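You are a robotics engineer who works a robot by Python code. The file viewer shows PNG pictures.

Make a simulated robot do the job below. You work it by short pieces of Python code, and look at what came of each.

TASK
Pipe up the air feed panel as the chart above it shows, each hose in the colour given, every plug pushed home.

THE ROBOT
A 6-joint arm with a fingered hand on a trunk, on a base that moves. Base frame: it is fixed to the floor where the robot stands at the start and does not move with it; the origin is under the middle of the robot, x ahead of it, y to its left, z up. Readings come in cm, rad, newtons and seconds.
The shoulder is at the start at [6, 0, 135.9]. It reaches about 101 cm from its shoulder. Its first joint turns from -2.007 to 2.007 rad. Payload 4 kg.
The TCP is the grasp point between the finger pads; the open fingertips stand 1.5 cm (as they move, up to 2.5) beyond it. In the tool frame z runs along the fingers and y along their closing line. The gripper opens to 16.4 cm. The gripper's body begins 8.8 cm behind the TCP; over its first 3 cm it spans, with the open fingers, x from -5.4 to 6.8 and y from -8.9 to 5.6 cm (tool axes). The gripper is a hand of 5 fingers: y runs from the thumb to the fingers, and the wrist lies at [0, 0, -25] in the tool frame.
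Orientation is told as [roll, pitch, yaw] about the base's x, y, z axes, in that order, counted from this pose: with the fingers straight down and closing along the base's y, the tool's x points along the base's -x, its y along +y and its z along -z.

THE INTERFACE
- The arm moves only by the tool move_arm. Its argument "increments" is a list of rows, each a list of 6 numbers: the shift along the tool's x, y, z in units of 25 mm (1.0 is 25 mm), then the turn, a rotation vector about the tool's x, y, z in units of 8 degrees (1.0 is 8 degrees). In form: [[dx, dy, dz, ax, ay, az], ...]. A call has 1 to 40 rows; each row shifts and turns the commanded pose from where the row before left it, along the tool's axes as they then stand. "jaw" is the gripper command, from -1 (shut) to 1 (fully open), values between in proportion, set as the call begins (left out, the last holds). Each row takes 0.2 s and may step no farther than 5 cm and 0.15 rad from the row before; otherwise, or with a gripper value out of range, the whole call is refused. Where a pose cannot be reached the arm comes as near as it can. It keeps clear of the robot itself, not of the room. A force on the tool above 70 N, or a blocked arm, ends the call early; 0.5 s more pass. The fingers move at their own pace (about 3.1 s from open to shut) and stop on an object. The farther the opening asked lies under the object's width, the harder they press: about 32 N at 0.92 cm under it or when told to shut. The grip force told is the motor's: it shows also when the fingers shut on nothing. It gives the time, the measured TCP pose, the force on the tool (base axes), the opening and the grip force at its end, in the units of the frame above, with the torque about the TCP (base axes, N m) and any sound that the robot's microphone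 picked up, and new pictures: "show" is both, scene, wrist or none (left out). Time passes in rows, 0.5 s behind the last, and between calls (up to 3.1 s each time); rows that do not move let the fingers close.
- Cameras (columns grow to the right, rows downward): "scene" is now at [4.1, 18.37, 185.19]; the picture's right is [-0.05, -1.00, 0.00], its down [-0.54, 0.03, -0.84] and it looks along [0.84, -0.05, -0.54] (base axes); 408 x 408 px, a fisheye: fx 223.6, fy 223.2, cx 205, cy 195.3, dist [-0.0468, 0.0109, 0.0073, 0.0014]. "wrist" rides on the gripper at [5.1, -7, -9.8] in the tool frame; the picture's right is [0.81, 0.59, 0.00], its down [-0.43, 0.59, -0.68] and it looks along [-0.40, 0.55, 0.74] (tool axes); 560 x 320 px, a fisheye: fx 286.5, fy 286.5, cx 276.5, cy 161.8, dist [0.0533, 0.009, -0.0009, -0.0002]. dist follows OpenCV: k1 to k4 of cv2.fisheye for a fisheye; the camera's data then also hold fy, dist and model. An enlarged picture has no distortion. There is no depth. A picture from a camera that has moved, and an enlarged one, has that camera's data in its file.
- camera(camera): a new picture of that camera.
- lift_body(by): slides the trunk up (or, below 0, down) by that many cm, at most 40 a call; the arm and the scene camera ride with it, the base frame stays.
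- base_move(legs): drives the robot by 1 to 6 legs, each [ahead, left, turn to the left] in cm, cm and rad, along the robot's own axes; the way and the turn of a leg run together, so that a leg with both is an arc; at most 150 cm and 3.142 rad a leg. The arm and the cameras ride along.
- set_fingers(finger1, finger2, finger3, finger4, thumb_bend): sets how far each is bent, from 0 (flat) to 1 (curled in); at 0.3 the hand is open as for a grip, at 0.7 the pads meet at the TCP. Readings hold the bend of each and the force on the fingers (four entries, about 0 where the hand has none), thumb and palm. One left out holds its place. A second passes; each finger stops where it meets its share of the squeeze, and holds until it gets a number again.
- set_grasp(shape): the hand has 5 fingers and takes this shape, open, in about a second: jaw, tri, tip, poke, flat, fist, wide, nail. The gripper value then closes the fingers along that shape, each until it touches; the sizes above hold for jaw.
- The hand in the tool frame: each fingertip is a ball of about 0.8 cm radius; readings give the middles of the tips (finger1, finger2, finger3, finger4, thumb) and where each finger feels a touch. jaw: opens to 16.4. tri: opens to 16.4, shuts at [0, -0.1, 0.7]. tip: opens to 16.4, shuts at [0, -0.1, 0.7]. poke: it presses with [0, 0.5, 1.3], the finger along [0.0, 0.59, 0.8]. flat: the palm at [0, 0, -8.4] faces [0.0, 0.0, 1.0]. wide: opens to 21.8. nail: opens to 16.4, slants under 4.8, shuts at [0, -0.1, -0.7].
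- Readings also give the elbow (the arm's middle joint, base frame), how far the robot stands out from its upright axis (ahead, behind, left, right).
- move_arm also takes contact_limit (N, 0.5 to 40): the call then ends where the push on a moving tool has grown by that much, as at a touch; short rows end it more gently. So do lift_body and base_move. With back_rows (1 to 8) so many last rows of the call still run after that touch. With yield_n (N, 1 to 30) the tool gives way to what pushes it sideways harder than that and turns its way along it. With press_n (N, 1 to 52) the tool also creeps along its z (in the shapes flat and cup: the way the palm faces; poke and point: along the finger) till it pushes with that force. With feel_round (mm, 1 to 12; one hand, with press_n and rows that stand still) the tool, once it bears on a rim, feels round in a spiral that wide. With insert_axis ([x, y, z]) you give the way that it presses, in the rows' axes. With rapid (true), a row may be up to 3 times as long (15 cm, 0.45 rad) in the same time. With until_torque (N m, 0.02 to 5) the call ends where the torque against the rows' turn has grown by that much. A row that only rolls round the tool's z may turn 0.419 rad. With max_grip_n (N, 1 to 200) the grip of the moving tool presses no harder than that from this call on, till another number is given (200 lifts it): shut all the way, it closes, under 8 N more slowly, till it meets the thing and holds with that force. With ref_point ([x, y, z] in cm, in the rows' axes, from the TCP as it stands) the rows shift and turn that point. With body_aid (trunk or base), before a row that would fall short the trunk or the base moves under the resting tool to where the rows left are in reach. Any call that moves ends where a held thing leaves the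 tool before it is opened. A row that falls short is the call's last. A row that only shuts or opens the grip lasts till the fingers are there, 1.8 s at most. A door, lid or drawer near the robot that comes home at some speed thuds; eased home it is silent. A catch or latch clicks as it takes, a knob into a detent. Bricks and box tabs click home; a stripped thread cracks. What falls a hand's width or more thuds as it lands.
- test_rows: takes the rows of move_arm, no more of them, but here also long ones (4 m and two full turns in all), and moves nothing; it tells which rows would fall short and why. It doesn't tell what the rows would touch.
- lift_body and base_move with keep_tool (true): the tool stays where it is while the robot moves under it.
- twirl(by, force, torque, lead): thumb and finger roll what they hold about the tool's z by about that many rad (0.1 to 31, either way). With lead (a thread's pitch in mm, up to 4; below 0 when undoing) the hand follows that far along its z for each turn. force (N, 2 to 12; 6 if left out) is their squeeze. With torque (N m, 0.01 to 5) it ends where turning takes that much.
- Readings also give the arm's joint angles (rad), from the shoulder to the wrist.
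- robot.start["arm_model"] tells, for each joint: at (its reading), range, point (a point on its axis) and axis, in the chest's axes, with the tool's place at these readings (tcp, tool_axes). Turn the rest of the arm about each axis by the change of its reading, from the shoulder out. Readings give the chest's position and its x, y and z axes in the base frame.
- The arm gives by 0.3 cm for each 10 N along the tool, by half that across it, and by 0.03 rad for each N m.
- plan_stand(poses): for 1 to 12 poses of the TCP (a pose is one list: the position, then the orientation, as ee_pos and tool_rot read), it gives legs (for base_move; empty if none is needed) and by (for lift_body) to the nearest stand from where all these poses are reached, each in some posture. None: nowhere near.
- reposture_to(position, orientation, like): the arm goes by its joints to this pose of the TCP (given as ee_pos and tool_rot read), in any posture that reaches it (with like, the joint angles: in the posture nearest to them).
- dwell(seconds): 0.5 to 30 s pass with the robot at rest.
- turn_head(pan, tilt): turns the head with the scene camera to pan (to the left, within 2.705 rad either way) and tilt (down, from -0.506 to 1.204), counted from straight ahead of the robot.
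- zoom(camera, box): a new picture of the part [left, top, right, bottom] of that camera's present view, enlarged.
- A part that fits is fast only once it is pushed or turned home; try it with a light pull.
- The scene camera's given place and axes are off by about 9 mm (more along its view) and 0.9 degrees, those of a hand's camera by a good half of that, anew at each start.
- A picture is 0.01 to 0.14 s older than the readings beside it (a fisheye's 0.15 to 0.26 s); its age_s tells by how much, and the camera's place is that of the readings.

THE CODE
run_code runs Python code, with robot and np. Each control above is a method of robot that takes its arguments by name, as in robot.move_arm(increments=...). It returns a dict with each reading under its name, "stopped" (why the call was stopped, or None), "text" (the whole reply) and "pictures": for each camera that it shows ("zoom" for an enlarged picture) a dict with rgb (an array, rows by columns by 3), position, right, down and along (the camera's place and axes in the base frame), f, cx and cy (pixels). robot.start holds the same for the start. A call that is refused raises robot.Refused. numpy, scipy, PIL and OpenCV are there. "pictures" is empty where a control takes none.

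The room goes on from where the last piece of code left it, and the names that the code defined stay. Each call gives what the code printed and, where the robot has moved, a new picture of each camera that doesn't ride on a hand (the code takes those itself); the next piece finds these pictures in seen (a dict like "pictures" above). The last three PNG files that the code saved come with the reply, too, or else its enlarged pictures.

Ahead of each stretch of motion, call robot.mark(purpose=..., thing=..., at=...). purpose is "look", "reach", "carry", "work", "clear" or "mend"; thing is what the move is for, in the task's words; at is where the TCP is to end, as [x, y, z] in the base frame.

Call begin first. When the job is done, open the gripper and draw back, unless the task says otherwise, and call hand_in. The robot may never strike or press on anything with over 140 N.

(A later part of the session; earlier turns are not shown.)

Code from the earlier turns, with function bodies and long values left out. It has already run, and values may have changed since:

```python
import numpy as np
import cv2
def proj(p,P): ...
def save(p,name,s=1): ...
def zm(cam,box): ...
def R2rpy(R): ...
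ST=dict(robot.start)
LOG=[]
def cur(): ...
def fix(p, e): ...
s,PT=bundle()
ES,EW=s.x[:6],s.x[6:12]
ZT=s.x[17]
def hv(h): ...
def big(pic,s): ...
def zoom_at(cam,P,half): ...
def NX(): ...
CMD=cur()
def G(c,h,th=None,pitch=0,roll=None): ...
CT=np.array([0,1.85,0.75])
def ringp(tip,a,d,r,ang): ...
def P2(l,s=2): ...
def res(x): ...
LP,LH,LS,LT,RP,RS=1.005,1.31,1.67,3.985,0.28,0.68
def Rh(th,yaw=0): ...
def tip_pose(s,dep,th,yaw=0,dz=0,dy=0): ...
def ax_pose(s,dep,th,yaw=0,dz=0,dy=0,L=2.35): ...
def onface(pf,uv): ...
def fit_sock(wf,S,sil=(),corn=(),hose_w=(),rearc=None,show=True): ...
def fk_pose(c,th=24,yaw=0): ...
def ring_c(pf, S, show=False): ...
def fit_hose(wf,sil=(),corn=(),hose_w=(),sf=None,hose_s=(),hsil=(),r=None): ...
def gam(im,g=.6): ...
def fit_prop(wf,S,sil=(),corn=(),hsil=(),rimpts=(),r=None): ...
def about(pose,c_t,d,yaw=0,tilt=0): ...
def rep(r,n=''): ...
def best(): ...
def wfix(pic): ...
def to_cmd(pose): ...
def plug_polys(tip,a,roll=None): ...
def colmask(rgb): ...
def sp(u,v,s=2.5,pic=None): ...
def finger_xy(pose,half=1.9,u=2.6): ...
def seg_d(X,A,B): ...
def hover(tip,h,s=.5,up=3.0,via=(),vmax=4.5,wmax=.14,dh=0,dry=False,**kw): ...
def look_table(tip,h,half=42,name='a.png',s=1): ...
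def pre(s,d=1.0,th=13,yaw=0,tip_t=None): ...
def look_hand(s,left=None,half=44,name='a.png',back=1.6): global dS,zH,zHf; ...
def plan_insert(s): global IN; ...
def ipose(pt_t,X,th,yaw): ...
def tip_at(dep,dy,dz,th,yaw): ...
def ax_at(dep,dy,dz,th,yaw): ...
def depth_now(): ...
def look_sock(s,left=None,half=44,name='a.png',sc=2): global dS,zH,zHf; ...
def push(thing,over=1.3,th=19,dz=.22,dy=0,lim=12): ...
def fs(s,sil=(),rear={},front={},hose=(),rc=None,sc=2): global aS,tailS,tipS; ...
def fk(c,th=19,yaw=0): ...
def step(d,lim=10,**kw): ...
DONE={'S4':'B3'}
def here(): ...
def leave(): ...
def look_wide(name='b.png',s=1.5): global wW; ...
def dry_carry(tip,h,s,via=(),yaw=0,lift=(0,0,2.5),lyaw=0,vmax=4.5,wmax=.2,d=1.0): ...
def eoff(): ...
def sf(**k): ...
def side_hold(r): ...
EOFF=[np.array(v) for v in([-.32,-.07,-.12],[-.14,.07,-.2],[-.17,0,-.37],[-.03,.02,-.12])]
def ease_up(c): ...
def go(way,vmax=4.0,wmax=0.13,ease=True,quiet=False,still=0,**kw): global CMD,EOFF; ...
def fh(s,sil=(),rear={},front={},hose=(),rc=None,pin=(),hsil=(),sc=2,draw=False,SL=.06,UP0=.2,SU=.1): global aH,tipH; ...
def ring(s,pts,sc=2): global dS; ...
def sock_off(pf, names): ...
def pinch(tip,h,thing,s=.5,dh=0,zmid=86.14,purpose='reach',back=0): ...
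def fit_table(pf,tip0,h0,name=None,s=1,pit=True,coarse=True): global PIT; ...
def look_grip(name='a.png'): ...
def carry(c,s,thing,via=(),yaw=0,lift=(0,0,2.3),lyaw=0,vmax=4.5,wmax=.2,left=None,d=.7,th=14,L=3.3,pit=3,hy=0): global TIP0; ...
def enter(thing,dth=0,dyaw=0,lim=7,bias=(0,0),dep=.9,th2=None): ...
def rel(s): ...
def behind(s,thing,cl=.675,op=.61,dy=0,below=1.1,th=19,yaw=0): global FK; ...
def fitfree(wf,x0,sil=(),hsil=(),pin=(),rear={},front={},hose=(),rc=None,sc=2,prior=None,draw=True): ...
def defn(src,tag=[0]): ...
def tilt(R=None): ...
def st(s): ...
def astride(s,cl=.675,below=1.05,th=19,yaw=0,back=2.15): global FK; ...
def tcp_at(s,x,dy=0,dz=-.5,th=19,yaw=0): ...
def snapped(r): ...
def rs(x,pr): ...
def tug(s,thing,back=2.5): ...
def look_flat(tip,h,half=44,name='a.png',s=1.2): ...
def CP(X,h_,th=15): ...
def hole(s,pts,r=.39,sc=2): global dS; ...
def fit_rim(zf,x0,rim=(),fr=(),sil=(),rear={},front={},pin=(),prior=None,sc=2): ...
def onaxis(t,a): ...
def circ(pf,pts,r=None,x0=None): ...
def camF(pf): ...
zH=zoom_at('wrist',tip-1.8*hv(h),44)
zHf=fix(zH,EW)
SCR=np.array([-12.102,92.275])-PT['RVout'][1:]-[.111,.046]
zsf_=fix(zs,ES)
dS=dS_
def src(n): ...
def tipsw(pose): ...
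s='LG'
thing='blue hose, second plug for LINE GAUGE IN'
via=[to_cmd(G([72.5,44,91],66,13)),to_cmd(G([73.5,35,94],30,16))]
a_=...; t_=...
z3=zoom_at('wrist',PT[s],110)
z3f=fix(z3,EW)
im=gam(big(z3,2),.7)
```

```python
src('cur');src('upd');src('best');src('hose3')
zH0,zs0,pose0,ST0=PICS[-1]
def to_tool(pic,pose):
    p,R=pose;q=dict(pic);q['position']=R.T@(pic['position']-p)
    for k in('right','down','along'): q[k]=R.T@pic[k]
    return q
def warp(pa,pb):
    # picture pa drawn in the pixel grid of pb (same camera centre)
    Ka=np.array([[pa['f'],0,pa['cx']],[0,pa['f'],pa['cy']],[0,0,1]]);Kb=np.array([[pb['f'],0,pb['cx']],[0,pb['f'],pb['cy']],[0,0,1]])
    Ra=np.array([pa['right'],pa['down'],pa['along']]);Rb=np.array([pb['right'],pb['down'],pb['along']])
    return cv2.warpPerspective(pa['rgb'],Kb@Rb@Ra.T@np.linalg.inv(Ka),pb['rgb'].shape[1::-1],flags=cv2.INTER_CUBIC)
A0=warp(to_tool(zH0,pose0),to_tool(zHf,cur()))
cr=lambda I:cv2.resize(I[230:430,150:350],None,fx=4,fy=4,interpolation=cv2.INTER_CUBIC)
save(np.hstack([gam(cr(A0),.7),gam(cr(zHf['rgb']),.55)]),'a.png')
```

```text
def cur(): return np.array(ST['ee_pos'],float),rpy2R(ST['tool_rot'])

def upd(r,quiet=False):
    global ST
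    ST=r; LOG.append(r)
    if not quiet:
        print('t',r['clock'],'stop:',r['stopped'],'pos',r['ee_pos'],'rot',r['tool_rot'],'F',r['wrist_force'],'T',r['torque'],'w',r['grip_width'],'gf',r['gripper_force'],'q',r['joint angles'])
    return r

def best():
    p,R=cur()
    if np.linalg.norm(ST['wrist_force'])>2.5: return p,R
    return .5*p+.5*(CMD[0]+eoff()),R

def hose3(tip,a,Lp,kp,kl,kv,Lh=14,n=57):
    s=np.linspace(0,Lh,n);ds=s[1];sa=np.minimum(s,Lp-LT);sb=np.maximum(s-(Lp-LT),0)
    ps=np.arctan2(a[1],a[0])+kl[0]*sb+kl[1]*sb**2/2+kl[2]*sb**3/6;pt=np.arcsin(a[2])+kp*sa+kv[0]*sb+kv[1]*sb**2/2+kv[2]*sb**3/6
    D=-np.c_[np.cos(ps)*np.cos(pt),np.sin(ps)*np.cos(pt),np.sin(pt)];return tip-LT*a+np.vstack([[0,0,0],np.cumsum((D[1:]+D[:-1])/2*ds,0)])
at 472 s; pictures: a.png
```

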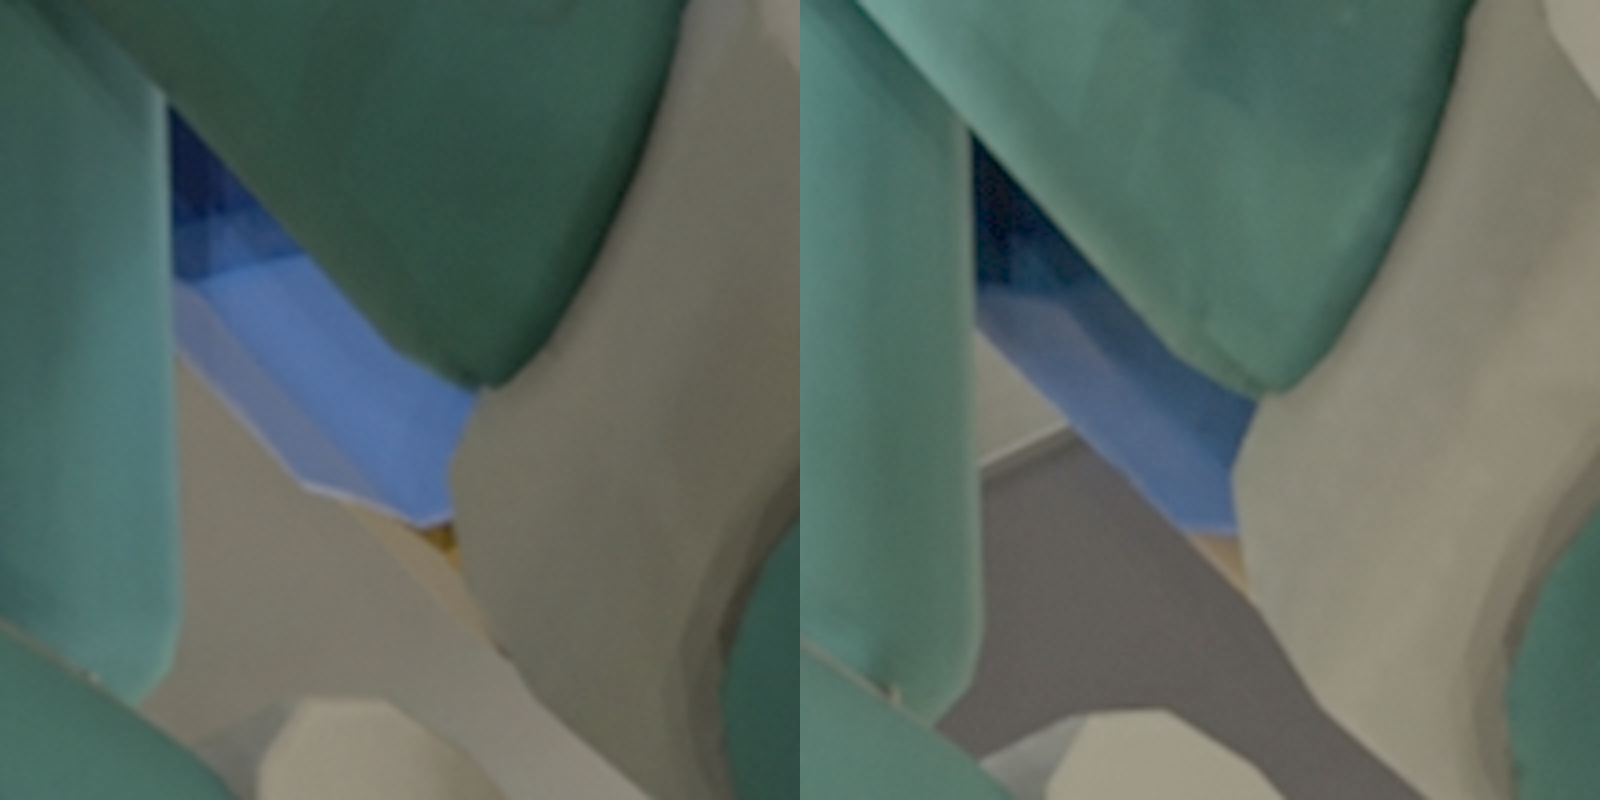

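```python
defn('''
def moved(pic,pose):
    p0,R0_=pose;p,R=cur();M=R@R0_.T;q=dict(pic);q['position']=p+M@(pic['position']-p0)
    for k in('right','down','along'): q[k]=M@pic[k]
    return q
''')
v_old=dict(pic=moved(zH0,pose0),sg=.04,sil=[(420,646),(450,679),(482,712)],rim=[(422,609),(448,605),(472,596)],fr=[(505,721),(543,733)],hsil=[(520,743),(560,781)])
v_sc=dict(pic=moved(zs0,pose0),sg=.04,shift=1,pin=[(307,379),(320,371),(320,388)],hsil=[(330,380),(330,400),(342,406)])
v_now=dict(sil=[(392,630),(430,667),(470,706)],rim=[(392,606),(418,604),(442,598)],fr=[(492,724),(516,726)],hsil=[(503,736),(522,757)],hose=[(85,50),(140,135),(205,225),(240,300)])
for yw in((-1,2),(-4,5)):
    t_,a_=wfit(v_now,[v_sc,v_old],yaw=yw,rp=(-19,4),s=s,draw=True)
print(dS)
im=gam(big(zs0,1),.8);im=cv2.resize(im[160:240,130:210],None,fx=10,fy=10,interpolation=cv2.INTER_CUBIC)
q=moved(zs0,pose0)
for d_,r_ in((0.2,.25),(LP,.25),(LP,.68),(LP+LH,.68),(LT,.68)):
    cv2.polylines(im,[np.round((proj(q,ringp(t_,a_,d_,r_,np.linspace(0,6.3,40)))+.5-[130,160])*10).astype(np.int32)],True,(0,255,0),1)
save(im,'a.png')
```

```text
tip [85.75 29.95 93.95] head -2.7 (in hand -5.8) pitch 1.9 L 5.37 lat 0.07 up 0.25 rms 1.10 sd [0.13 0.12 0.15 1.19 1.47] k [ 0.035 -0.062 -0.002 -0.     0.016  0.001  0.   ] shift [-0.02 -0.02  0.    0.  ]
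   tip in tool [-0.81  5.82  2.65] rel pitch -16.6 [-1.01  0.15  0.28]
tip [85.76 29.92 93.92] head -3.1 (in hand -6.2) pitch 1.5 L 5.39 lat 0.06 up 0.25 rms 1.04 sd [0.13 0.12 0.15 1.18 1.45] k [ 0.034 -0.052 -0.002 -0.     0.01   0.001  0.   ] shift [-0.02 -0.03  0.    0.  ]
   tip in tool [-0.84  5.82  2.68] rel pitch -16.9 [-0.99  0.12  0.25]
[ 0.002  0.098 -0.063]
at 472 s; pictures: b.png, c.png, a.png
```

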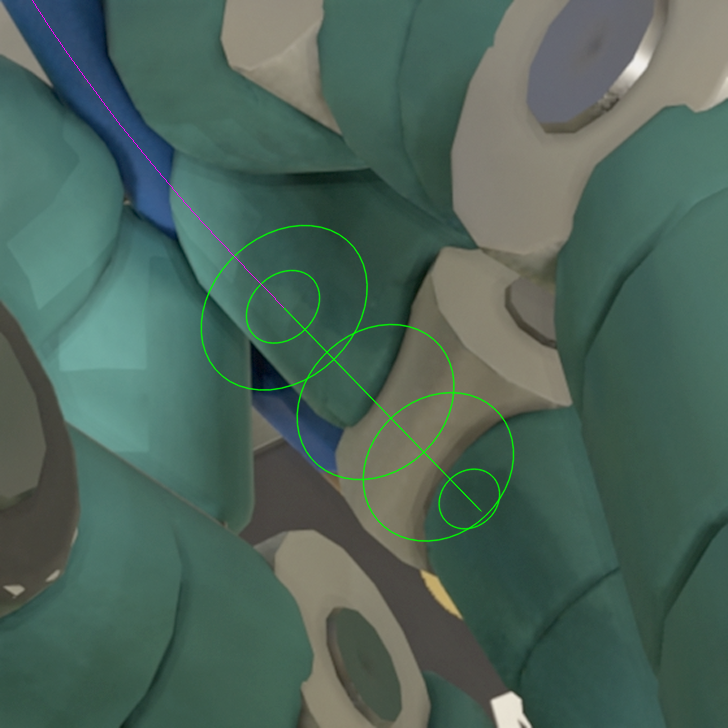

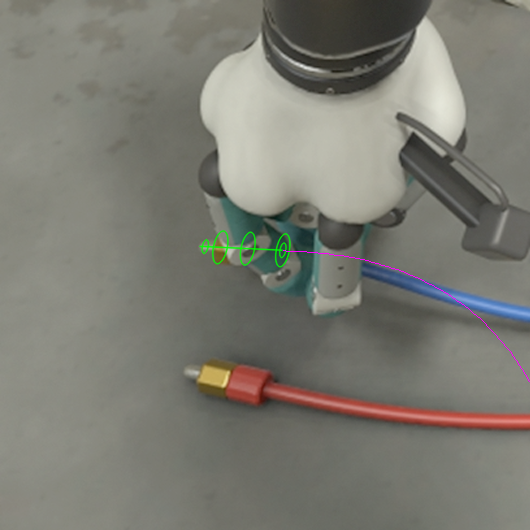

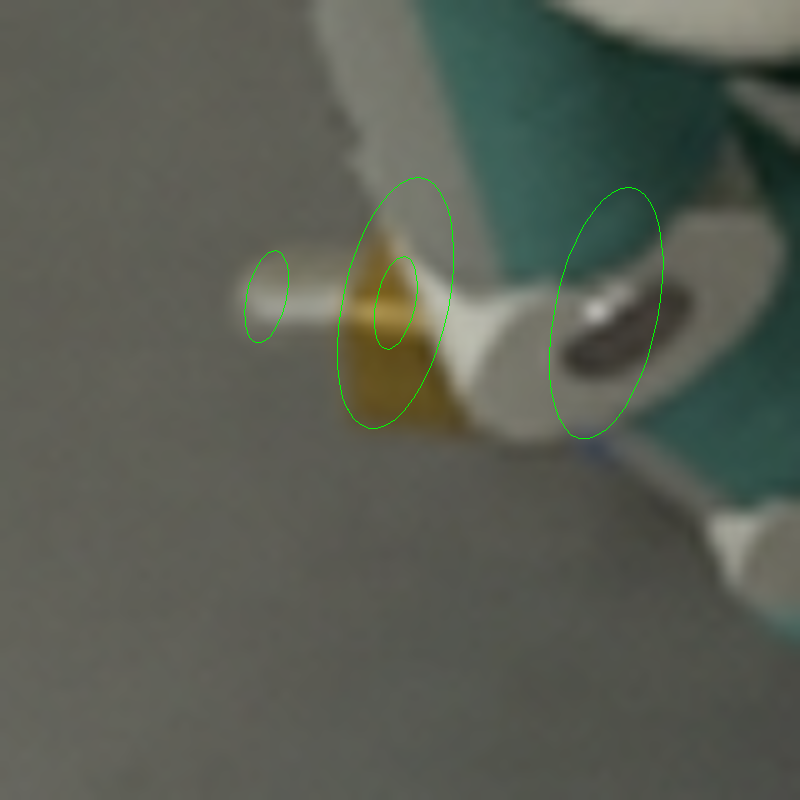

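```python
for q in [(395,690),(415,682),(436,673)]: print(np.round(onface(zHf,P2([q],2)[0])-PT[s],2))
for q in [(652,882),(668,915),(690,940),(706,950)]: 
    X=onface(zHf,P2([q],2)[0])-PT[s];print(np.round(X,2),np.round(np.hypot(*X[1:]),2))
print(eoff(),cur()[0]-CMD[0],np.round(EOFF[-12:],2))
z5=zoom_at('scene',PT['S1']+[0,4,-.5],10);z5f=fix(z5,ES);im=gam(big(z5,2.5),.7)
for n in('LG','S1'):
    cv2.polylines(im,[np.round((proj(z5f,ringp(PT[n],NX(),0,.94,np.linspace(0,2*np.pi,40)))+.5)*2.5).astype(np.int32)],True,(0,255,0),1)
    for dz in(-1.8,-2.,-2.2):
        cv2.polylines(im,[np.round((proj(z5f,np.array([PT[n]+[0,-2.9,dz],PT[n]+[0,-2.5,dz]]) if n=='LG' else np.array([PT[n]+[0,2.4,dz],PT[n]+[0,2.9,dz]]))+.5)*2.5).astype(np.int32)],False,(255,0,0),1)
save(im,'a.png')
```

```text
[-0.05 -2.17 -2.01]
[-0.05 -2.02 -2.  ]
[-0.05 -1.86 -2.  ]
[-0.02 -0.82  0.01] 0.82
[-0.02 -0.78  0.26] 0.82
[-0.02 -0.69  0.47] 0.83
[-0.02 -0.61  0.57] 0.83
[0.293 0.049 0.162] [0.139 0.16  0.195] [[ 0.02  0.12  0.15]
 [ 0.32 -0.13  0.13]
 [ 0.02 -0.05  0.05]
 [-0.13  0.08  0.16]
 [ 0.15  0.12 -0.03]
 [ 0.16  0.13 -0.05]
 [ 0.25 -0.    0.19]
 [ 0.38  0.02  0.11]
 [ 0.32 -0.    0.18]
 [ 0.32  0.02  0.15]
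 [ 0.14  0.16  0.2 ]]
at 472 s; pictures: a.png
```

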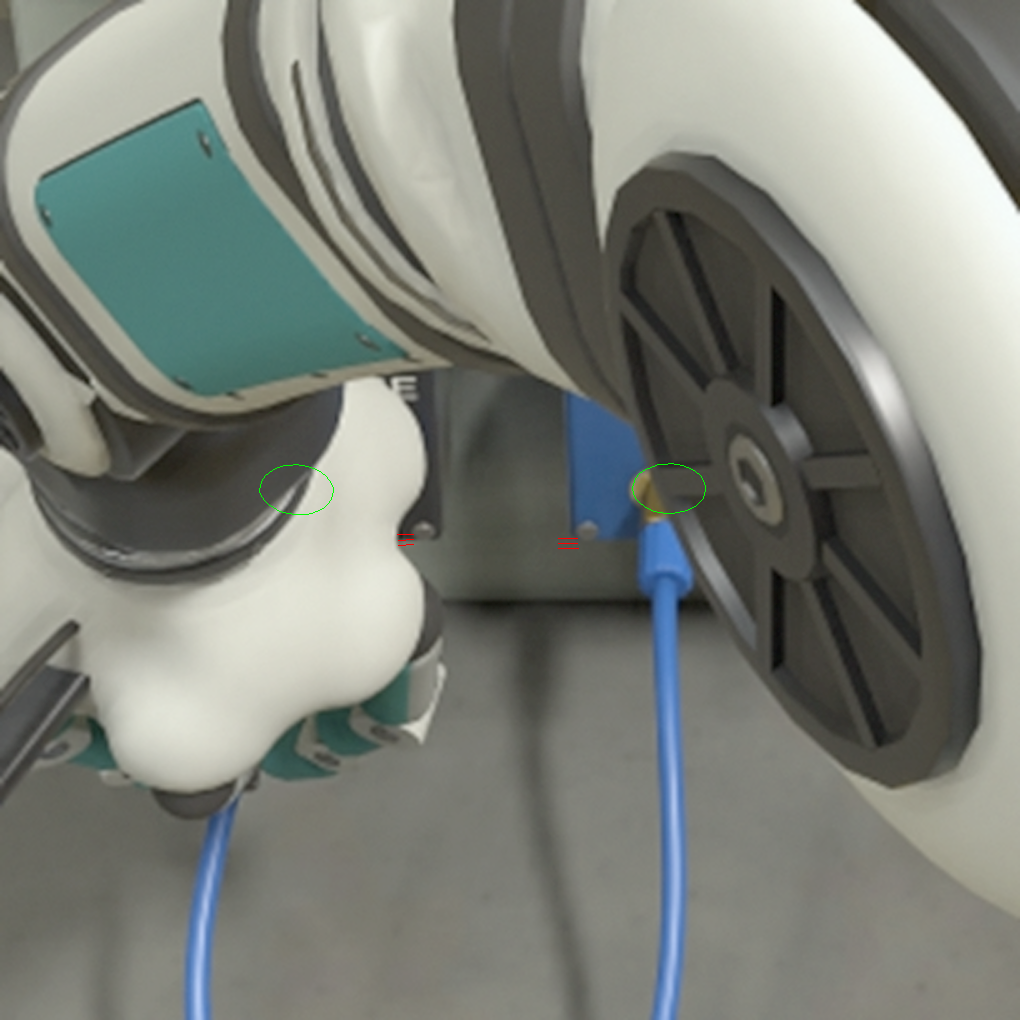

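```python
dS=np.array([0,.11,-.03]);setgrip(t_,a_)
e=tipnow(s);mv=(-.45-e@NX())*NX()-(e-(e@NX())*NX());print(e,mv)
robot.mark(purpose='carry',thing=thing,at=[float(x) for x in CMD[0]+mv])
r=go([(CMD[0]+mv,CMD[1])],vmax=.5,ease=False,still=2);hlook(s);print(dS);save(gam(big(zH,2),.6),'a.png')
```

```text
[-0.991  0.106  0.212] [ 0.541 -0.095 -0.212]
t 472.7 4 | stop:  | pos [79.93, 30.44, 94.24] err [0.16 0.11 0.03] F [0.4, -0.2, 0.4] ff [0.0, 0.0, 0.1, 0.0, 0.0] j6 0.506 []
   ring off [ 0.064 -0.027] pts 20 / 20
[ 0.002  0.064 -0.027]
at 473 s; pictures: scene, a.png
```

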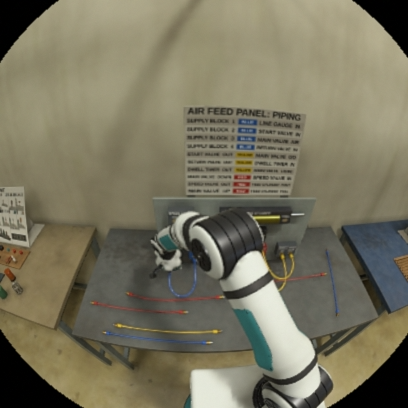

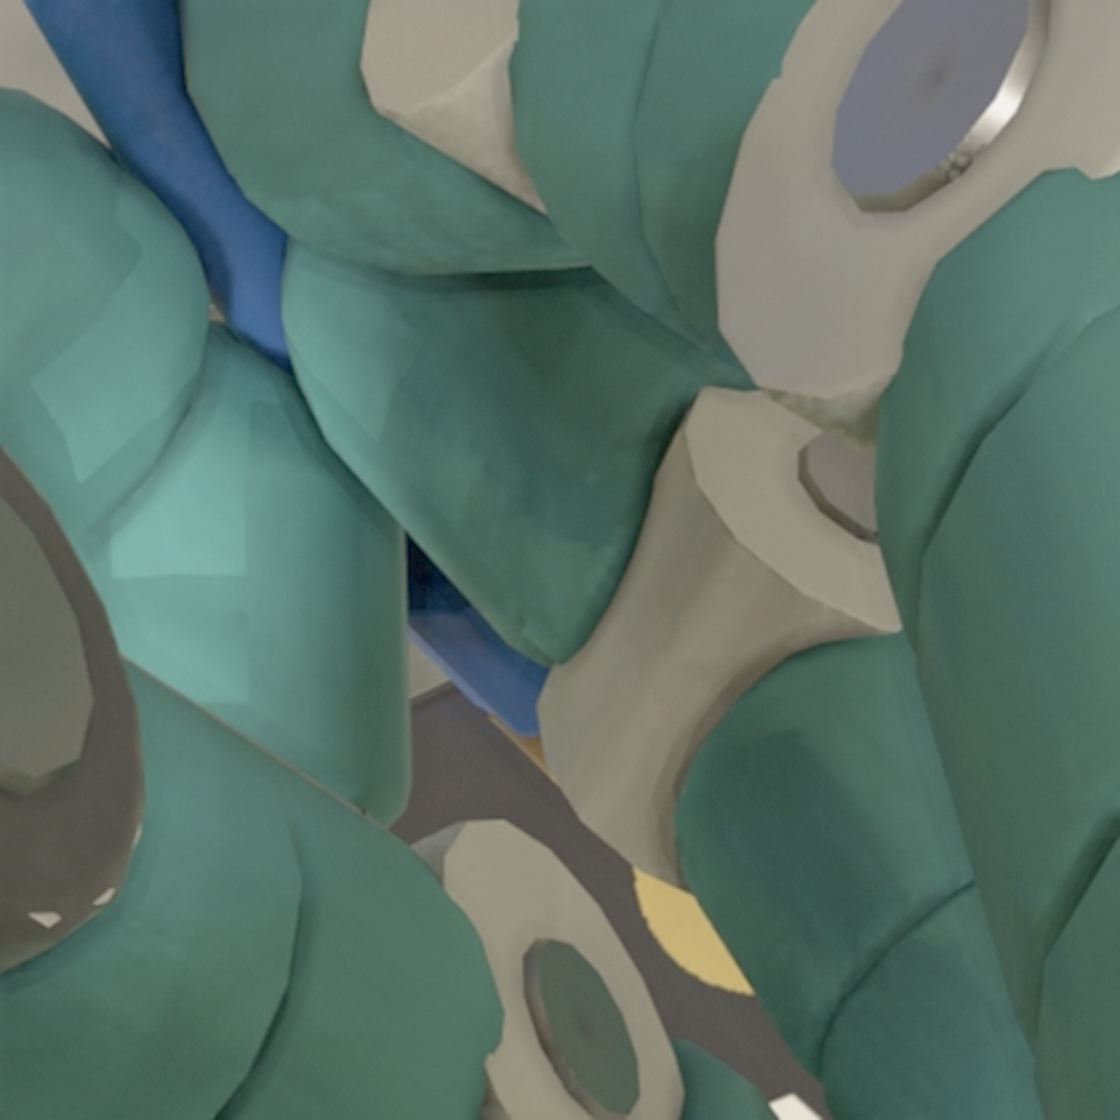

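```python
ring(s,[(634,872),(639,900),(650,928),(668,955),(692,977),(720,990),(748,995)])
print([np.round(onface(zHf,P2([q],2)[0])-PT[s],2) for q in [(415,698),(445,684)]])
v_sc['pic']=moved(zs0,pose0)
v_now=dict(sil=[(411,636),(445,672),(478,706)],rim=[(415,613),(440,611),(462,606)],fr=[(497,719),(520,735),(538,736)],hsil=[(505,733),(530,757),(553,780)],hose=[(105,55),(160,140),(225,230),(260,305)])
t_,a_=wfit(v_now,[v_sc],yaw=(-4,4),rp=(-18,3),s=s,draw=False)
```

```text
ring [ 0.06 -0.  ] max 0.6
[array([-0.05, -1.97, -1.94]), array([-0.04, -1.75, -1.94])]
tip [86.31 29.75 93.61] head -4.1 (in hand -7.1) pitch 1.8 L 5.38 lat -0.00 up 0.21 rms 0.74 sd [0.13 0.09 0.13 0.91 1.17] k [ 0.036 -0.04  -0.002 -0.     0.015  0.001  0.   ] shift [-0.04 -0.1   0.    0.  ]
   tip in tool [-0.86  5.83  2.62] rel pitch -16.6 [-0.44 -0.01 -0.12]
at 473 s; pictures: none, as the robot has not moved
```

```python
setgrip(t_,a_);d=feed(s,thing,gain=.9,dep=.8)
```

```text
t 474.7 8 | stop:  | pos [80.87, 30.55, 94.45] err [-0.14  0.23  0.13] F [-4.2, 0.5, 0.3] ff [0.0, 0.0, 0.0, 0.0, 0.0] j6 0.525 []
   tips [[0.56, 0.59, 0.98], [-1.11, 0.79, 0.76]] touch [0, 0] bend [0.69, 0.67] rel [-4.95  0.54  0.11] tcp -5.90 th 18.3
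   ring off [ 0.112 -0.139] pts 24 / 25
   tip by fingers [0.41 0.02 0.1 ]
at 475 s; pictures: scene, a.png
```

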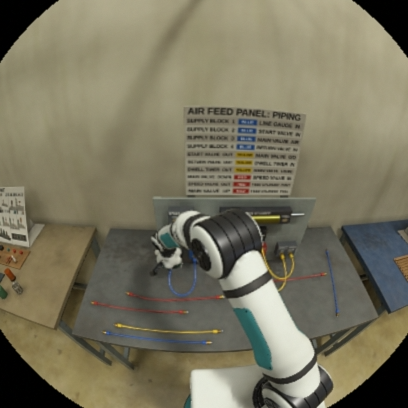

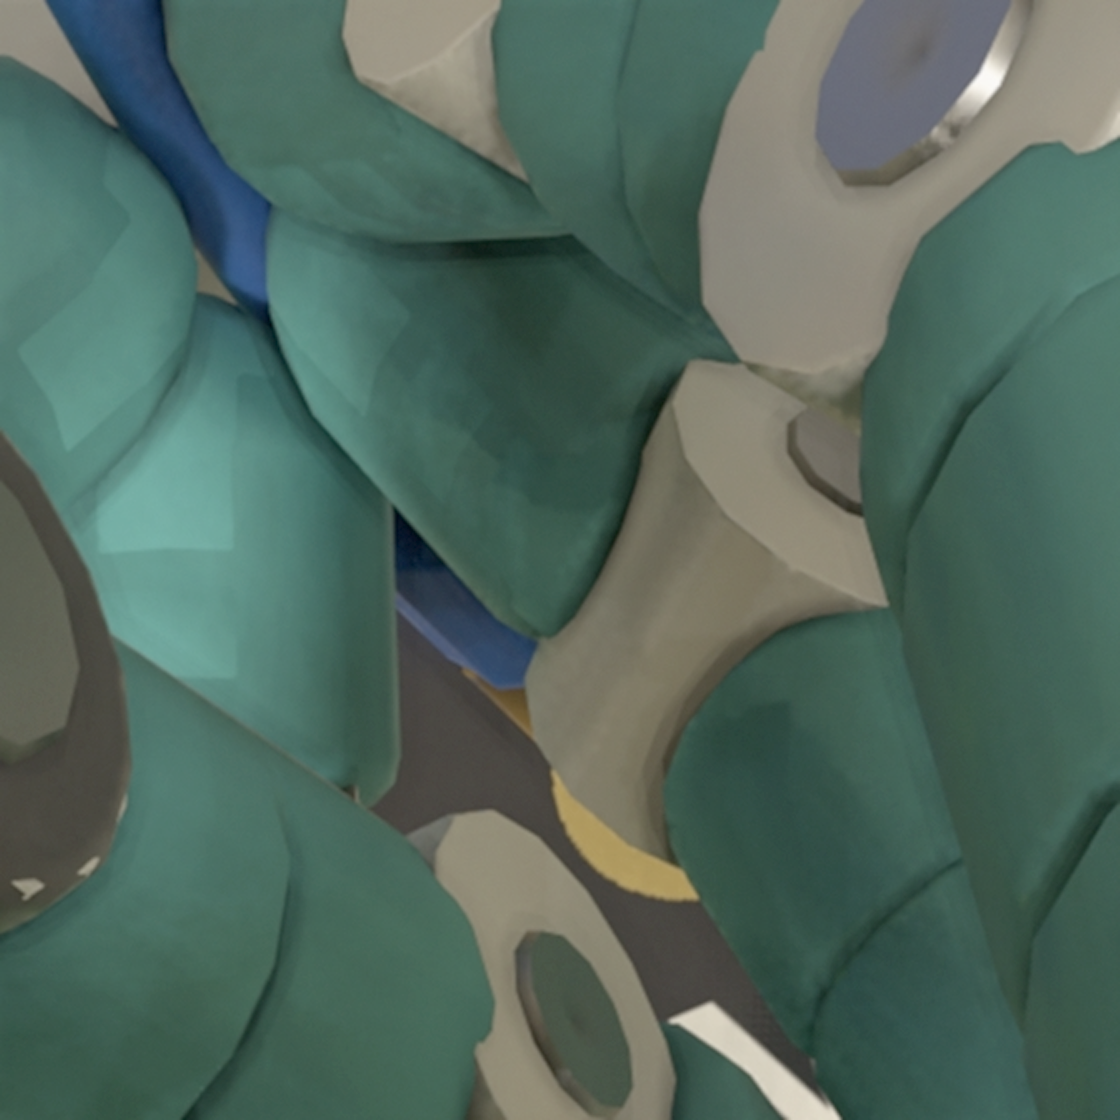

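```python
ring(s,[(552,778),(558,812),(574,843),(598,870),(628,889),(662,899),(695,901)])
v_now=dict(sil=[(398,612),(428,640),(455,663)],rim=[(402,568),(425,568),(445,565)],fr=[(475,672),(500,687),(522,686)],hsil=[(470,680),(500,708),(528,736)],hose=[(110,40),(165,130),(220,210),(250,275)])
for dep in(None,0,.45):
    t2,a2=wfit(v_now,[],yaw=(-6,4),rp=(-17,4),UP=(.25,.12),s=s,dep=dep)
print(ST['text'][-600:])
print([ (l['wrist_force']) for l in LOG[-2:]])
```

```text
ring [ 0.11 -0.13] max 0.5
tip [86.96 29.76 93.47] head -4.8 (in hand -7.8) pitch -1.4 L 5.19 lat -0.02 up 0.27 rms 0.52 sd [0.16 0.13 0.15 1.28 1.6 ] k [ 0.033 -0.062 -0.002 -0.     0.01   0.001  0.   ] shift [0. 0. 0. 0.]
   tip in tool [-0.96  5.45  2.84] rel pitch -19.7 [ 0.21 -0.05 -0.14]
tip [86.82 29.83 93.55] head -4.5 (in hand -7.6) pitch -1.4 L 5.04 lat -0.05 up 0.18 rms 0.55 sd [0.1  0.1  0.13 1.19 1.53] k [ 0.037 -0.063 -0.002 -0.     0.009  0.001  0.   ] shift [0. 0. 0. 0.]
   tip in tool [-0.88  5.34  2.71] rel pitch -19.8 [ 0.06  0.02 -0.05]
tip [87.14 29.68 93.36] head -5.0 (in hand -8.0) pitch -1.3 L 5.38 lat 0.02 up 0.38 rms 0.57 sd [0.11 0.13 0.14 1.36 1.67] k [ 0.028 -0.063 -0.002 -0.     0.011  0.     0.   ] shift [0. 0. 0. 0.]
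   tip in tool [-1.04  5.58  3.  ] rel pitch -19.7 [ 0.38 -0.14 -0.24]
.68, 1.0]
finger forces: [0.0, 0.0, 0.0, 0.0, 0.0, 0.0]
fingertips: [[1.03, -0.63, 0.8], [0.56, 0.59, 0.98], [-1.11, 0.79, 0.76], [-0.93, -0.56, 0.65], [0.05, 2.9, -4.05]]
joint angles: [-0.517, 0.827, 0.0, 1.522, -0.297, 0.525, 0.731]
elbow: [45.5, 14.63, 143.97]
joints allow a turn about the tool's z of: [2.269, -3.665]
trunk travel left (down, up): [-75.7, 23.3]
robot x, y, heading: [14.46, 0.01, 0.008]
stands out: [69.8, 33.2, 37.2, 30.8]
chest position: [14.98, 0.4, 122.95]
chest axes: [[1.0, 0.0047, -0.0013], [-0.0047, 1.0, -0.0021], [0.0013, 0.0021, 1.0]]
head pan, tilt: [-0.052, 0.572]
[[0.4, -0.2, 0.4], [-4.2, 0.5, 0.3]]
at 475 s; pictures: none, as the robot has not moved
```

```python
dS=np.array([0,.08,-.02]);ok=hhome(s,thing,z=.3,fw=2.05);hlook(s)
```

```text
{'table': (7.73, 'f1', 0), 'panel': (4.58, 'f3', 0), 'blocks': (1.18, 'f3', 0), 'barrel': (20.26, 'body', 0)}
t 476.6 7 | stop:  | pos [82.43, 29.96, 94.41] err [-0.63  0.1  -0.08] F [-15.4, 1.0, -0.9] ff [0.0, 0.1, 0.0, 0.0, 0.0] j6 0.56 ['heard: snap']
   tips [[0.57, 0.18, 0.7], [-0.98, 0.46, 0.74]] touch [0, 0] bend [0.7, 0.69] rel [-3.79 -0.01  0.11] tcp -4.33 th 17.8
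   snapped True
   no ring
at 477 s; pictures: scene, a.png
```

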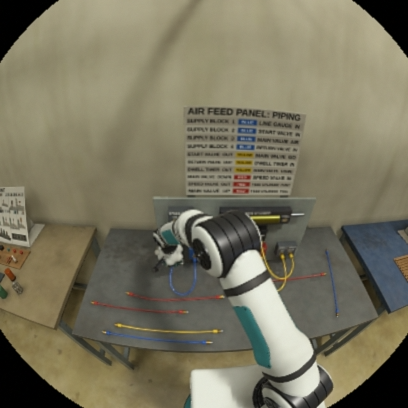

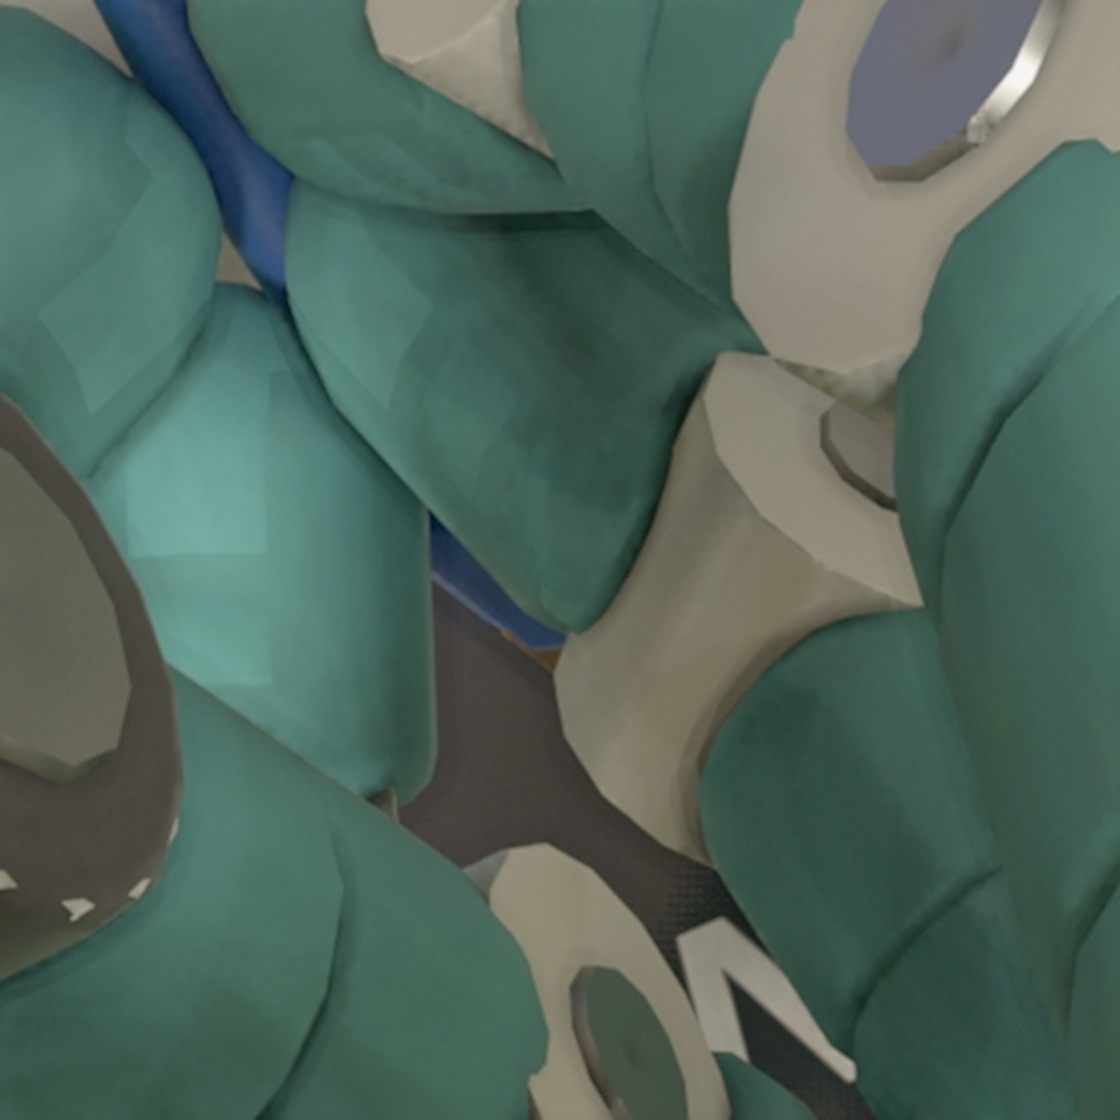

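```python
Fx=hout(s,thing,side=.6);print(Fx)
zs=zm('scene',[85,290,245,370]);zsf=fix(zs,ES);save(gam(big(zs,2.5),.8),'b.png')
```

```text
t 477.7 3 | stop:  | pos [81.52, 30.06, 94.59] err [0.21 0.15 0.1 ] F [-0.2, 1.3, -1.1] ff [0.0, 0.0, 0.0, 0.0, 0.0] j6 0.525 []
   tips [[0.58, 0.53, 0.91], [-0.96, 0.85, 0.84]] touch [0, 0] bend [0.68, 0.67] rel [-4.3   0.2   0.24] tcp -5.24 th 18.4
t 479.0 fingers | stop:  | pos [81.4, 29.86, 94.58] err [ 0.09 -0.05  0.09] F [-0.5, 0.3, 0.4] ff [0.0, 0.1, 0.0, 0.0, 0.0] j6 0.524 []
   ring off [ 0.069 -0.044] pts 28 / 43
-0.2
at 479 s; pictures: scene, a.png, b.png
```

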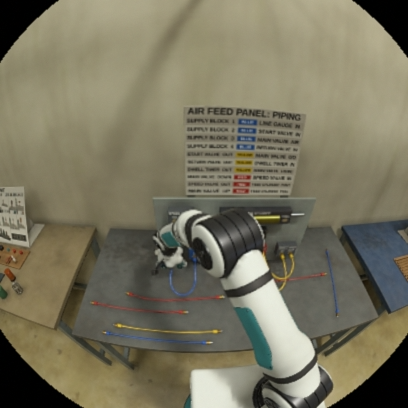

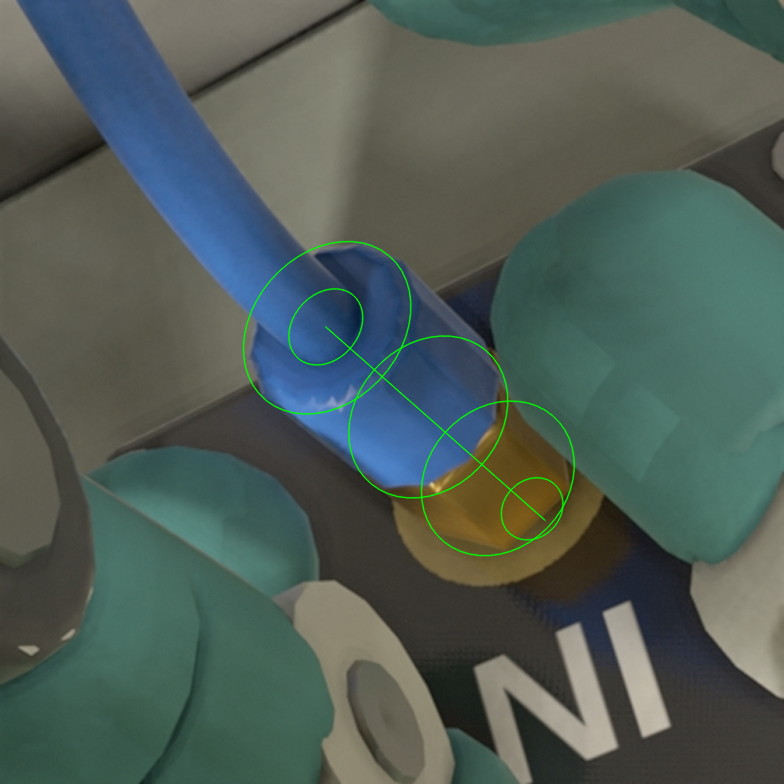

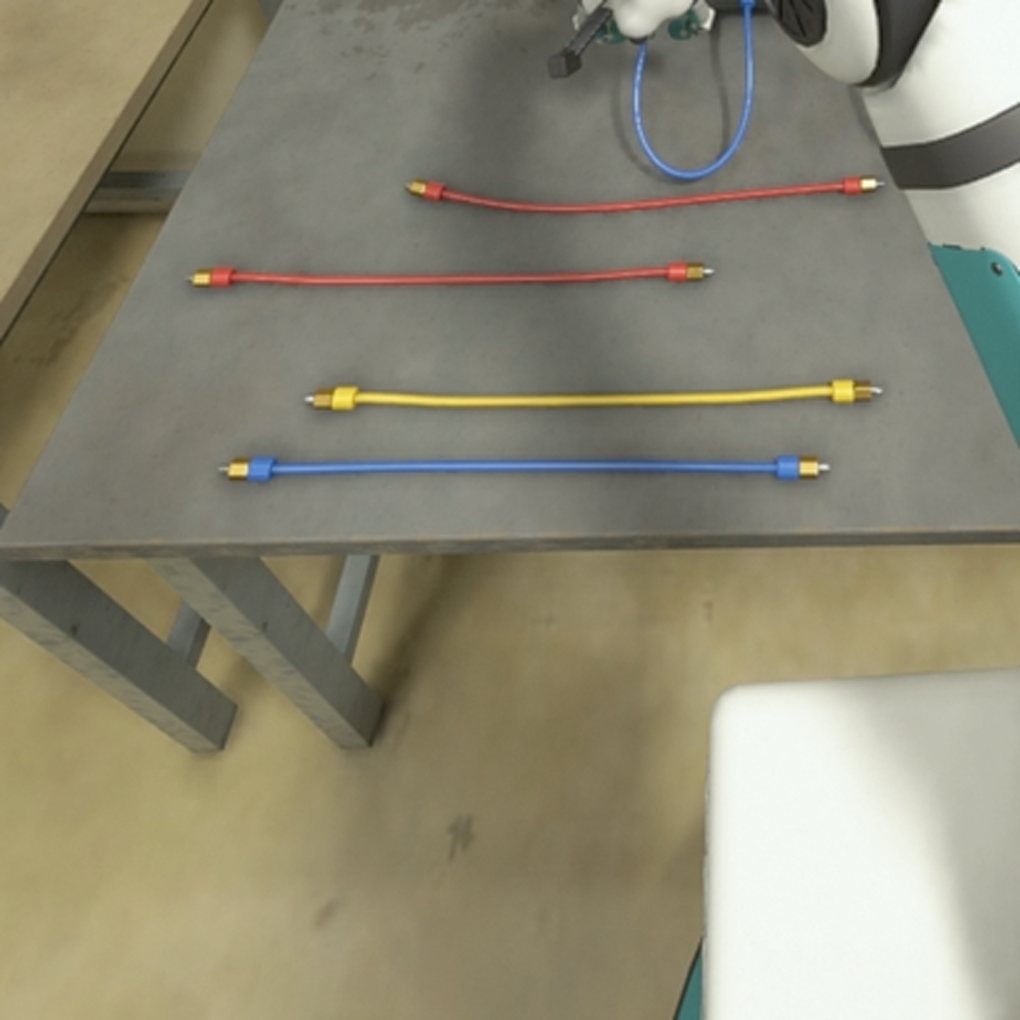

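```python
DONE['LG']='B2'
tip,h=loc((830,467),(778,467));print(tip,h)
s='S2';thing='blue hose, first plug for SUPPLY BLOCK 2'
p,R=here()
via=[(p+[-1.5,0,3.6],R),G([66,27,98],-35,14),G([51,21,92.5],-80,12)]
approach(tip,h,thing,via,dry=True)
```

```text
table plug [47.49 14.25 85.75] h -91.5 pitch 0.0 fill 0.95
[47.491 14.247 85.754] -91.46782308692306
13 rows {'table': (2.28, 'f2', 12), 'panel': (5.0, 'f3', 0), 'blocks': (1.61, 'f3', 0), 'barrel': (20.26, 'body', 0)}
every row is in reach
fingertips at the last pose, as now bent (base frame): [[50.2, 21.8, 87.5], [49.4, 18.4, 88.2], [45.8, 18.4, 88.1], [44.8, 21.5, 87.5], [47.5, 19.0, 92.8]]
at 479 s; pictures: scene, b.png
```

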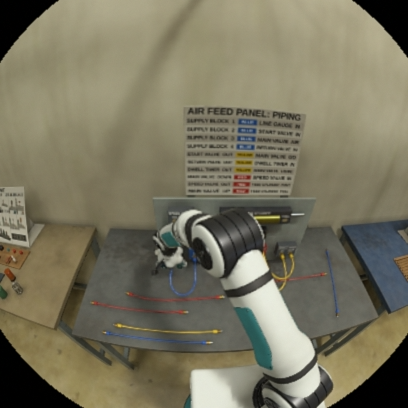

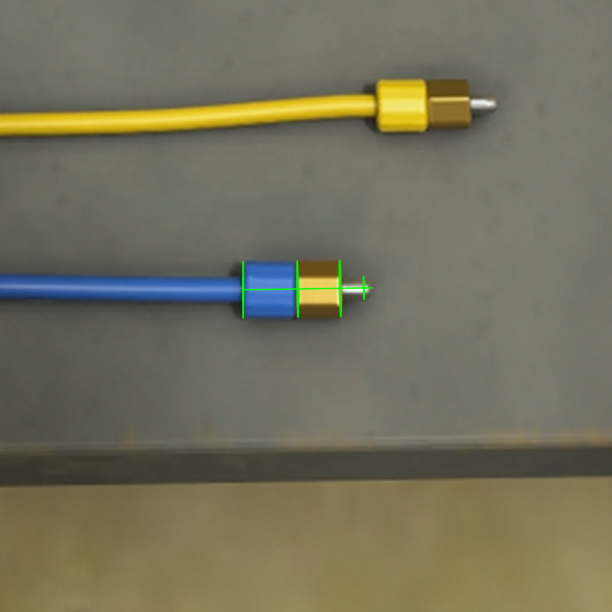

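```python
defn('''
def away(thing,d=(-2.5,0,4.2),yaw=0):
    p,R=CMD;robot.mark(purpose='clear',thing=thing,at=[float(x) for x in p+d])
    r=go([(p+[-.6,0,1.8],R),about(CMD,CT,d,yaw,0)],vmax=2.4,ease=False);sf(finger1=0.,finger4=0.)
''')
away('blue hose',yaw=-4)
via=[G([66,27,98],-35,14),G([51,21,92.5],-80,12)]
c,tip,h=approach(tip,h,thing,via,zmid=86.13)
```

```text
t 480.0 3 | stop:  | pos [78.63, 30.11, 98.78] err [-0.18  0.06  0.09] F [0.0, -0.3, -0.3] ff [0.1, 0.0, 0.0, 0.0, 0.0] j6 0.576 []
t 481.2 fingers | stop:  | pos [78.66, 30.09, 98.73] err [-0.15  0.04  0.04] F [0.4, -0.5, -0.5] ff [0.1, 0.0, 0.0, 0.1, 0.0] j6 0.578 []
12 rows {'table': (2.31, 'f2', 11), 'panel': (8.72, 'f2', 0), 'blocks': (5.33, 'f2', 0), 'barrel': (21.96, 'body', 0)}
t 484.5 14 | stop:  | pos [47.76, 21.07, 88.28] err [ 0.19  0.18 -0.19] F [-0.4, 0.7, 0.4] ff [0.0, 0.2, 0.0, 0.0, 0.1] j6 0.438 []
   table plug [47.19 13.85 85.73] h -92.6 pitch -1.1 fill 0.89
   table plug [47.2  13.83 85.75] h -92.1 pitch 0.0 fill 0.89
t 485.3 4 | stop:  | pos [47.58, 20.46, 86.41] err [ 0.23 -0.01 -0.06] F [0.1, -0.3, 0.8] ff [0.0, 0.1, 0.0, 0.0, 0.0] j6 0.396 []
   table plug [47.66 14.78 85.75] h -91.9 pitch 0.0 fill 0.84
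   off along -1.02 lat 0.16 dz 0.06
   NOT CLOSED
at 485 s; pictures: scene, a.png, b.png, c.png
```

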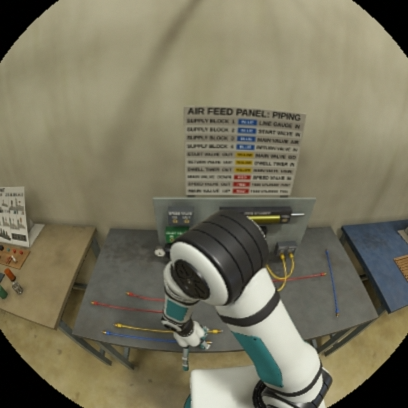

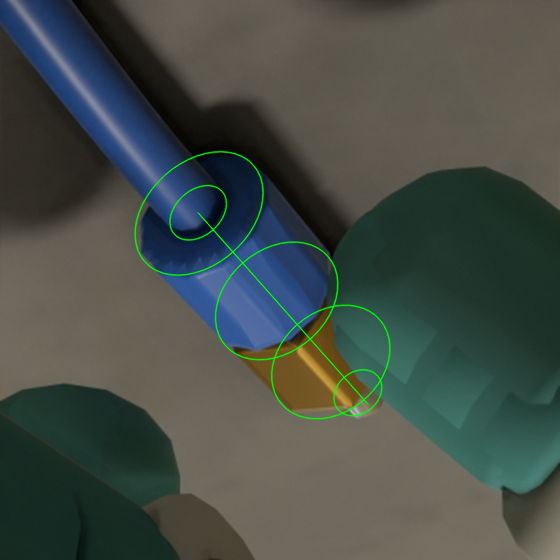

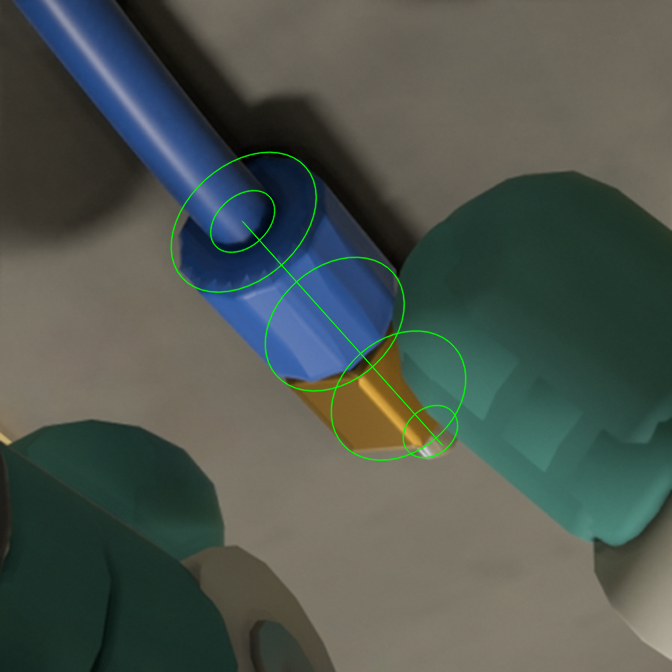

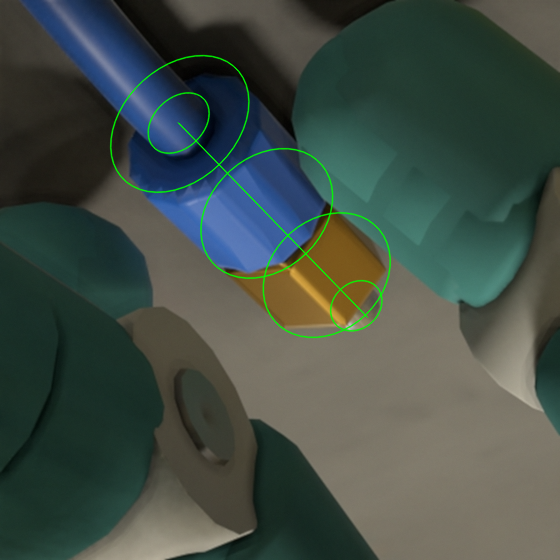

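```python
defn('''
def offs(tip,h,s=-.75,name='c.png'):
    zf=fix(zoom_at('wrist',tip-2.3*hv(h),44),EW);t1,h1=fit_table(zf,tip,h,name,1.5,pit=False,coarse=True);p,R=cur()
    e=t1-(LT-s)*hv(h1)-(p+R@CT);print('   along/lat',np.round([e@hv(h1),e@hv(h1+90)],2),'centre',np.round(p+R@CT,2));e[2]=0;return t1,h1,e
''')
t1,h1,e=offs(np.array([47.5,14.4,ZT]),-92)
print(tipsw(cur()),ST['tool_rot'],R2rpy(CMD[1]))
zq=zoom_at('wrist',tip-2.3*hv(h),44);print(zq.keys(),zq.get('age_s'))
```

```text
table plug [47.66 14.77 85.75] h -91.7 pitch 0.0 fill 0.84
   along/lat [-1.01  0.16] centre [47.61 18.5  86.05]
[[58.69 24.41 86.78]
 [49.42 17.92 86.2 ]
 [45.81 17.96 86.23]
 [36.28 24.06 86.69]
 [47.65 18.45 90.97]] [0.206, 0.003, -3.125] [ 0.209  0.    -3.126]
dict_keys(['position', 'right', 'down', 'along', 'f', 'cx', 'cy', 'age_s', 'rgb']) 0.21
at 485 s; pictures: c.png
```

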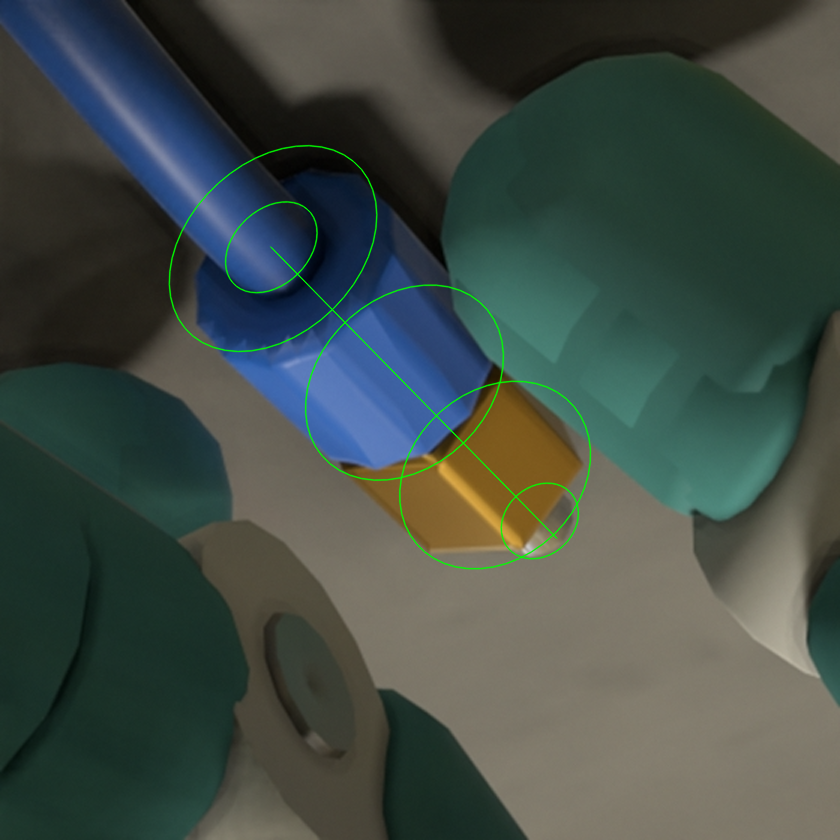

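```python
p,R=cur();e=np.array([47.49,14.3,ZT])-(LT+.75)*hv(-92)-(p+R@CT);e[2]=.04;print(e)
robot.mark(purpose='reach',thing=thing,at=[float(x) for x in p+e])
r=go([(CMD[0]+e,CMD[1])],vmax=.7,ease=False,still=2)
t1,h1,e=offs(np.array([47.5,14.4,ZT]),-92)
```

```text
[0.042 0.536 0.04 ]
t 486.0 3 | stop:  | pos [47.49, 21.09, 86.4] err [ 0.09  0.08 -0.11] F [0.4, 0.4, -0.5] ff [0.0, 0.1, 0.1, 0.0, 0.1] j6 0.405 []
   table plug [47.36 14.4  85.75] h -92.5 pitch 0.0 fill 0.86
   along/lat [-0.    0.04] centre [47.52 19.13 86.04]
at 486 s; pictures: scene, c.png
```

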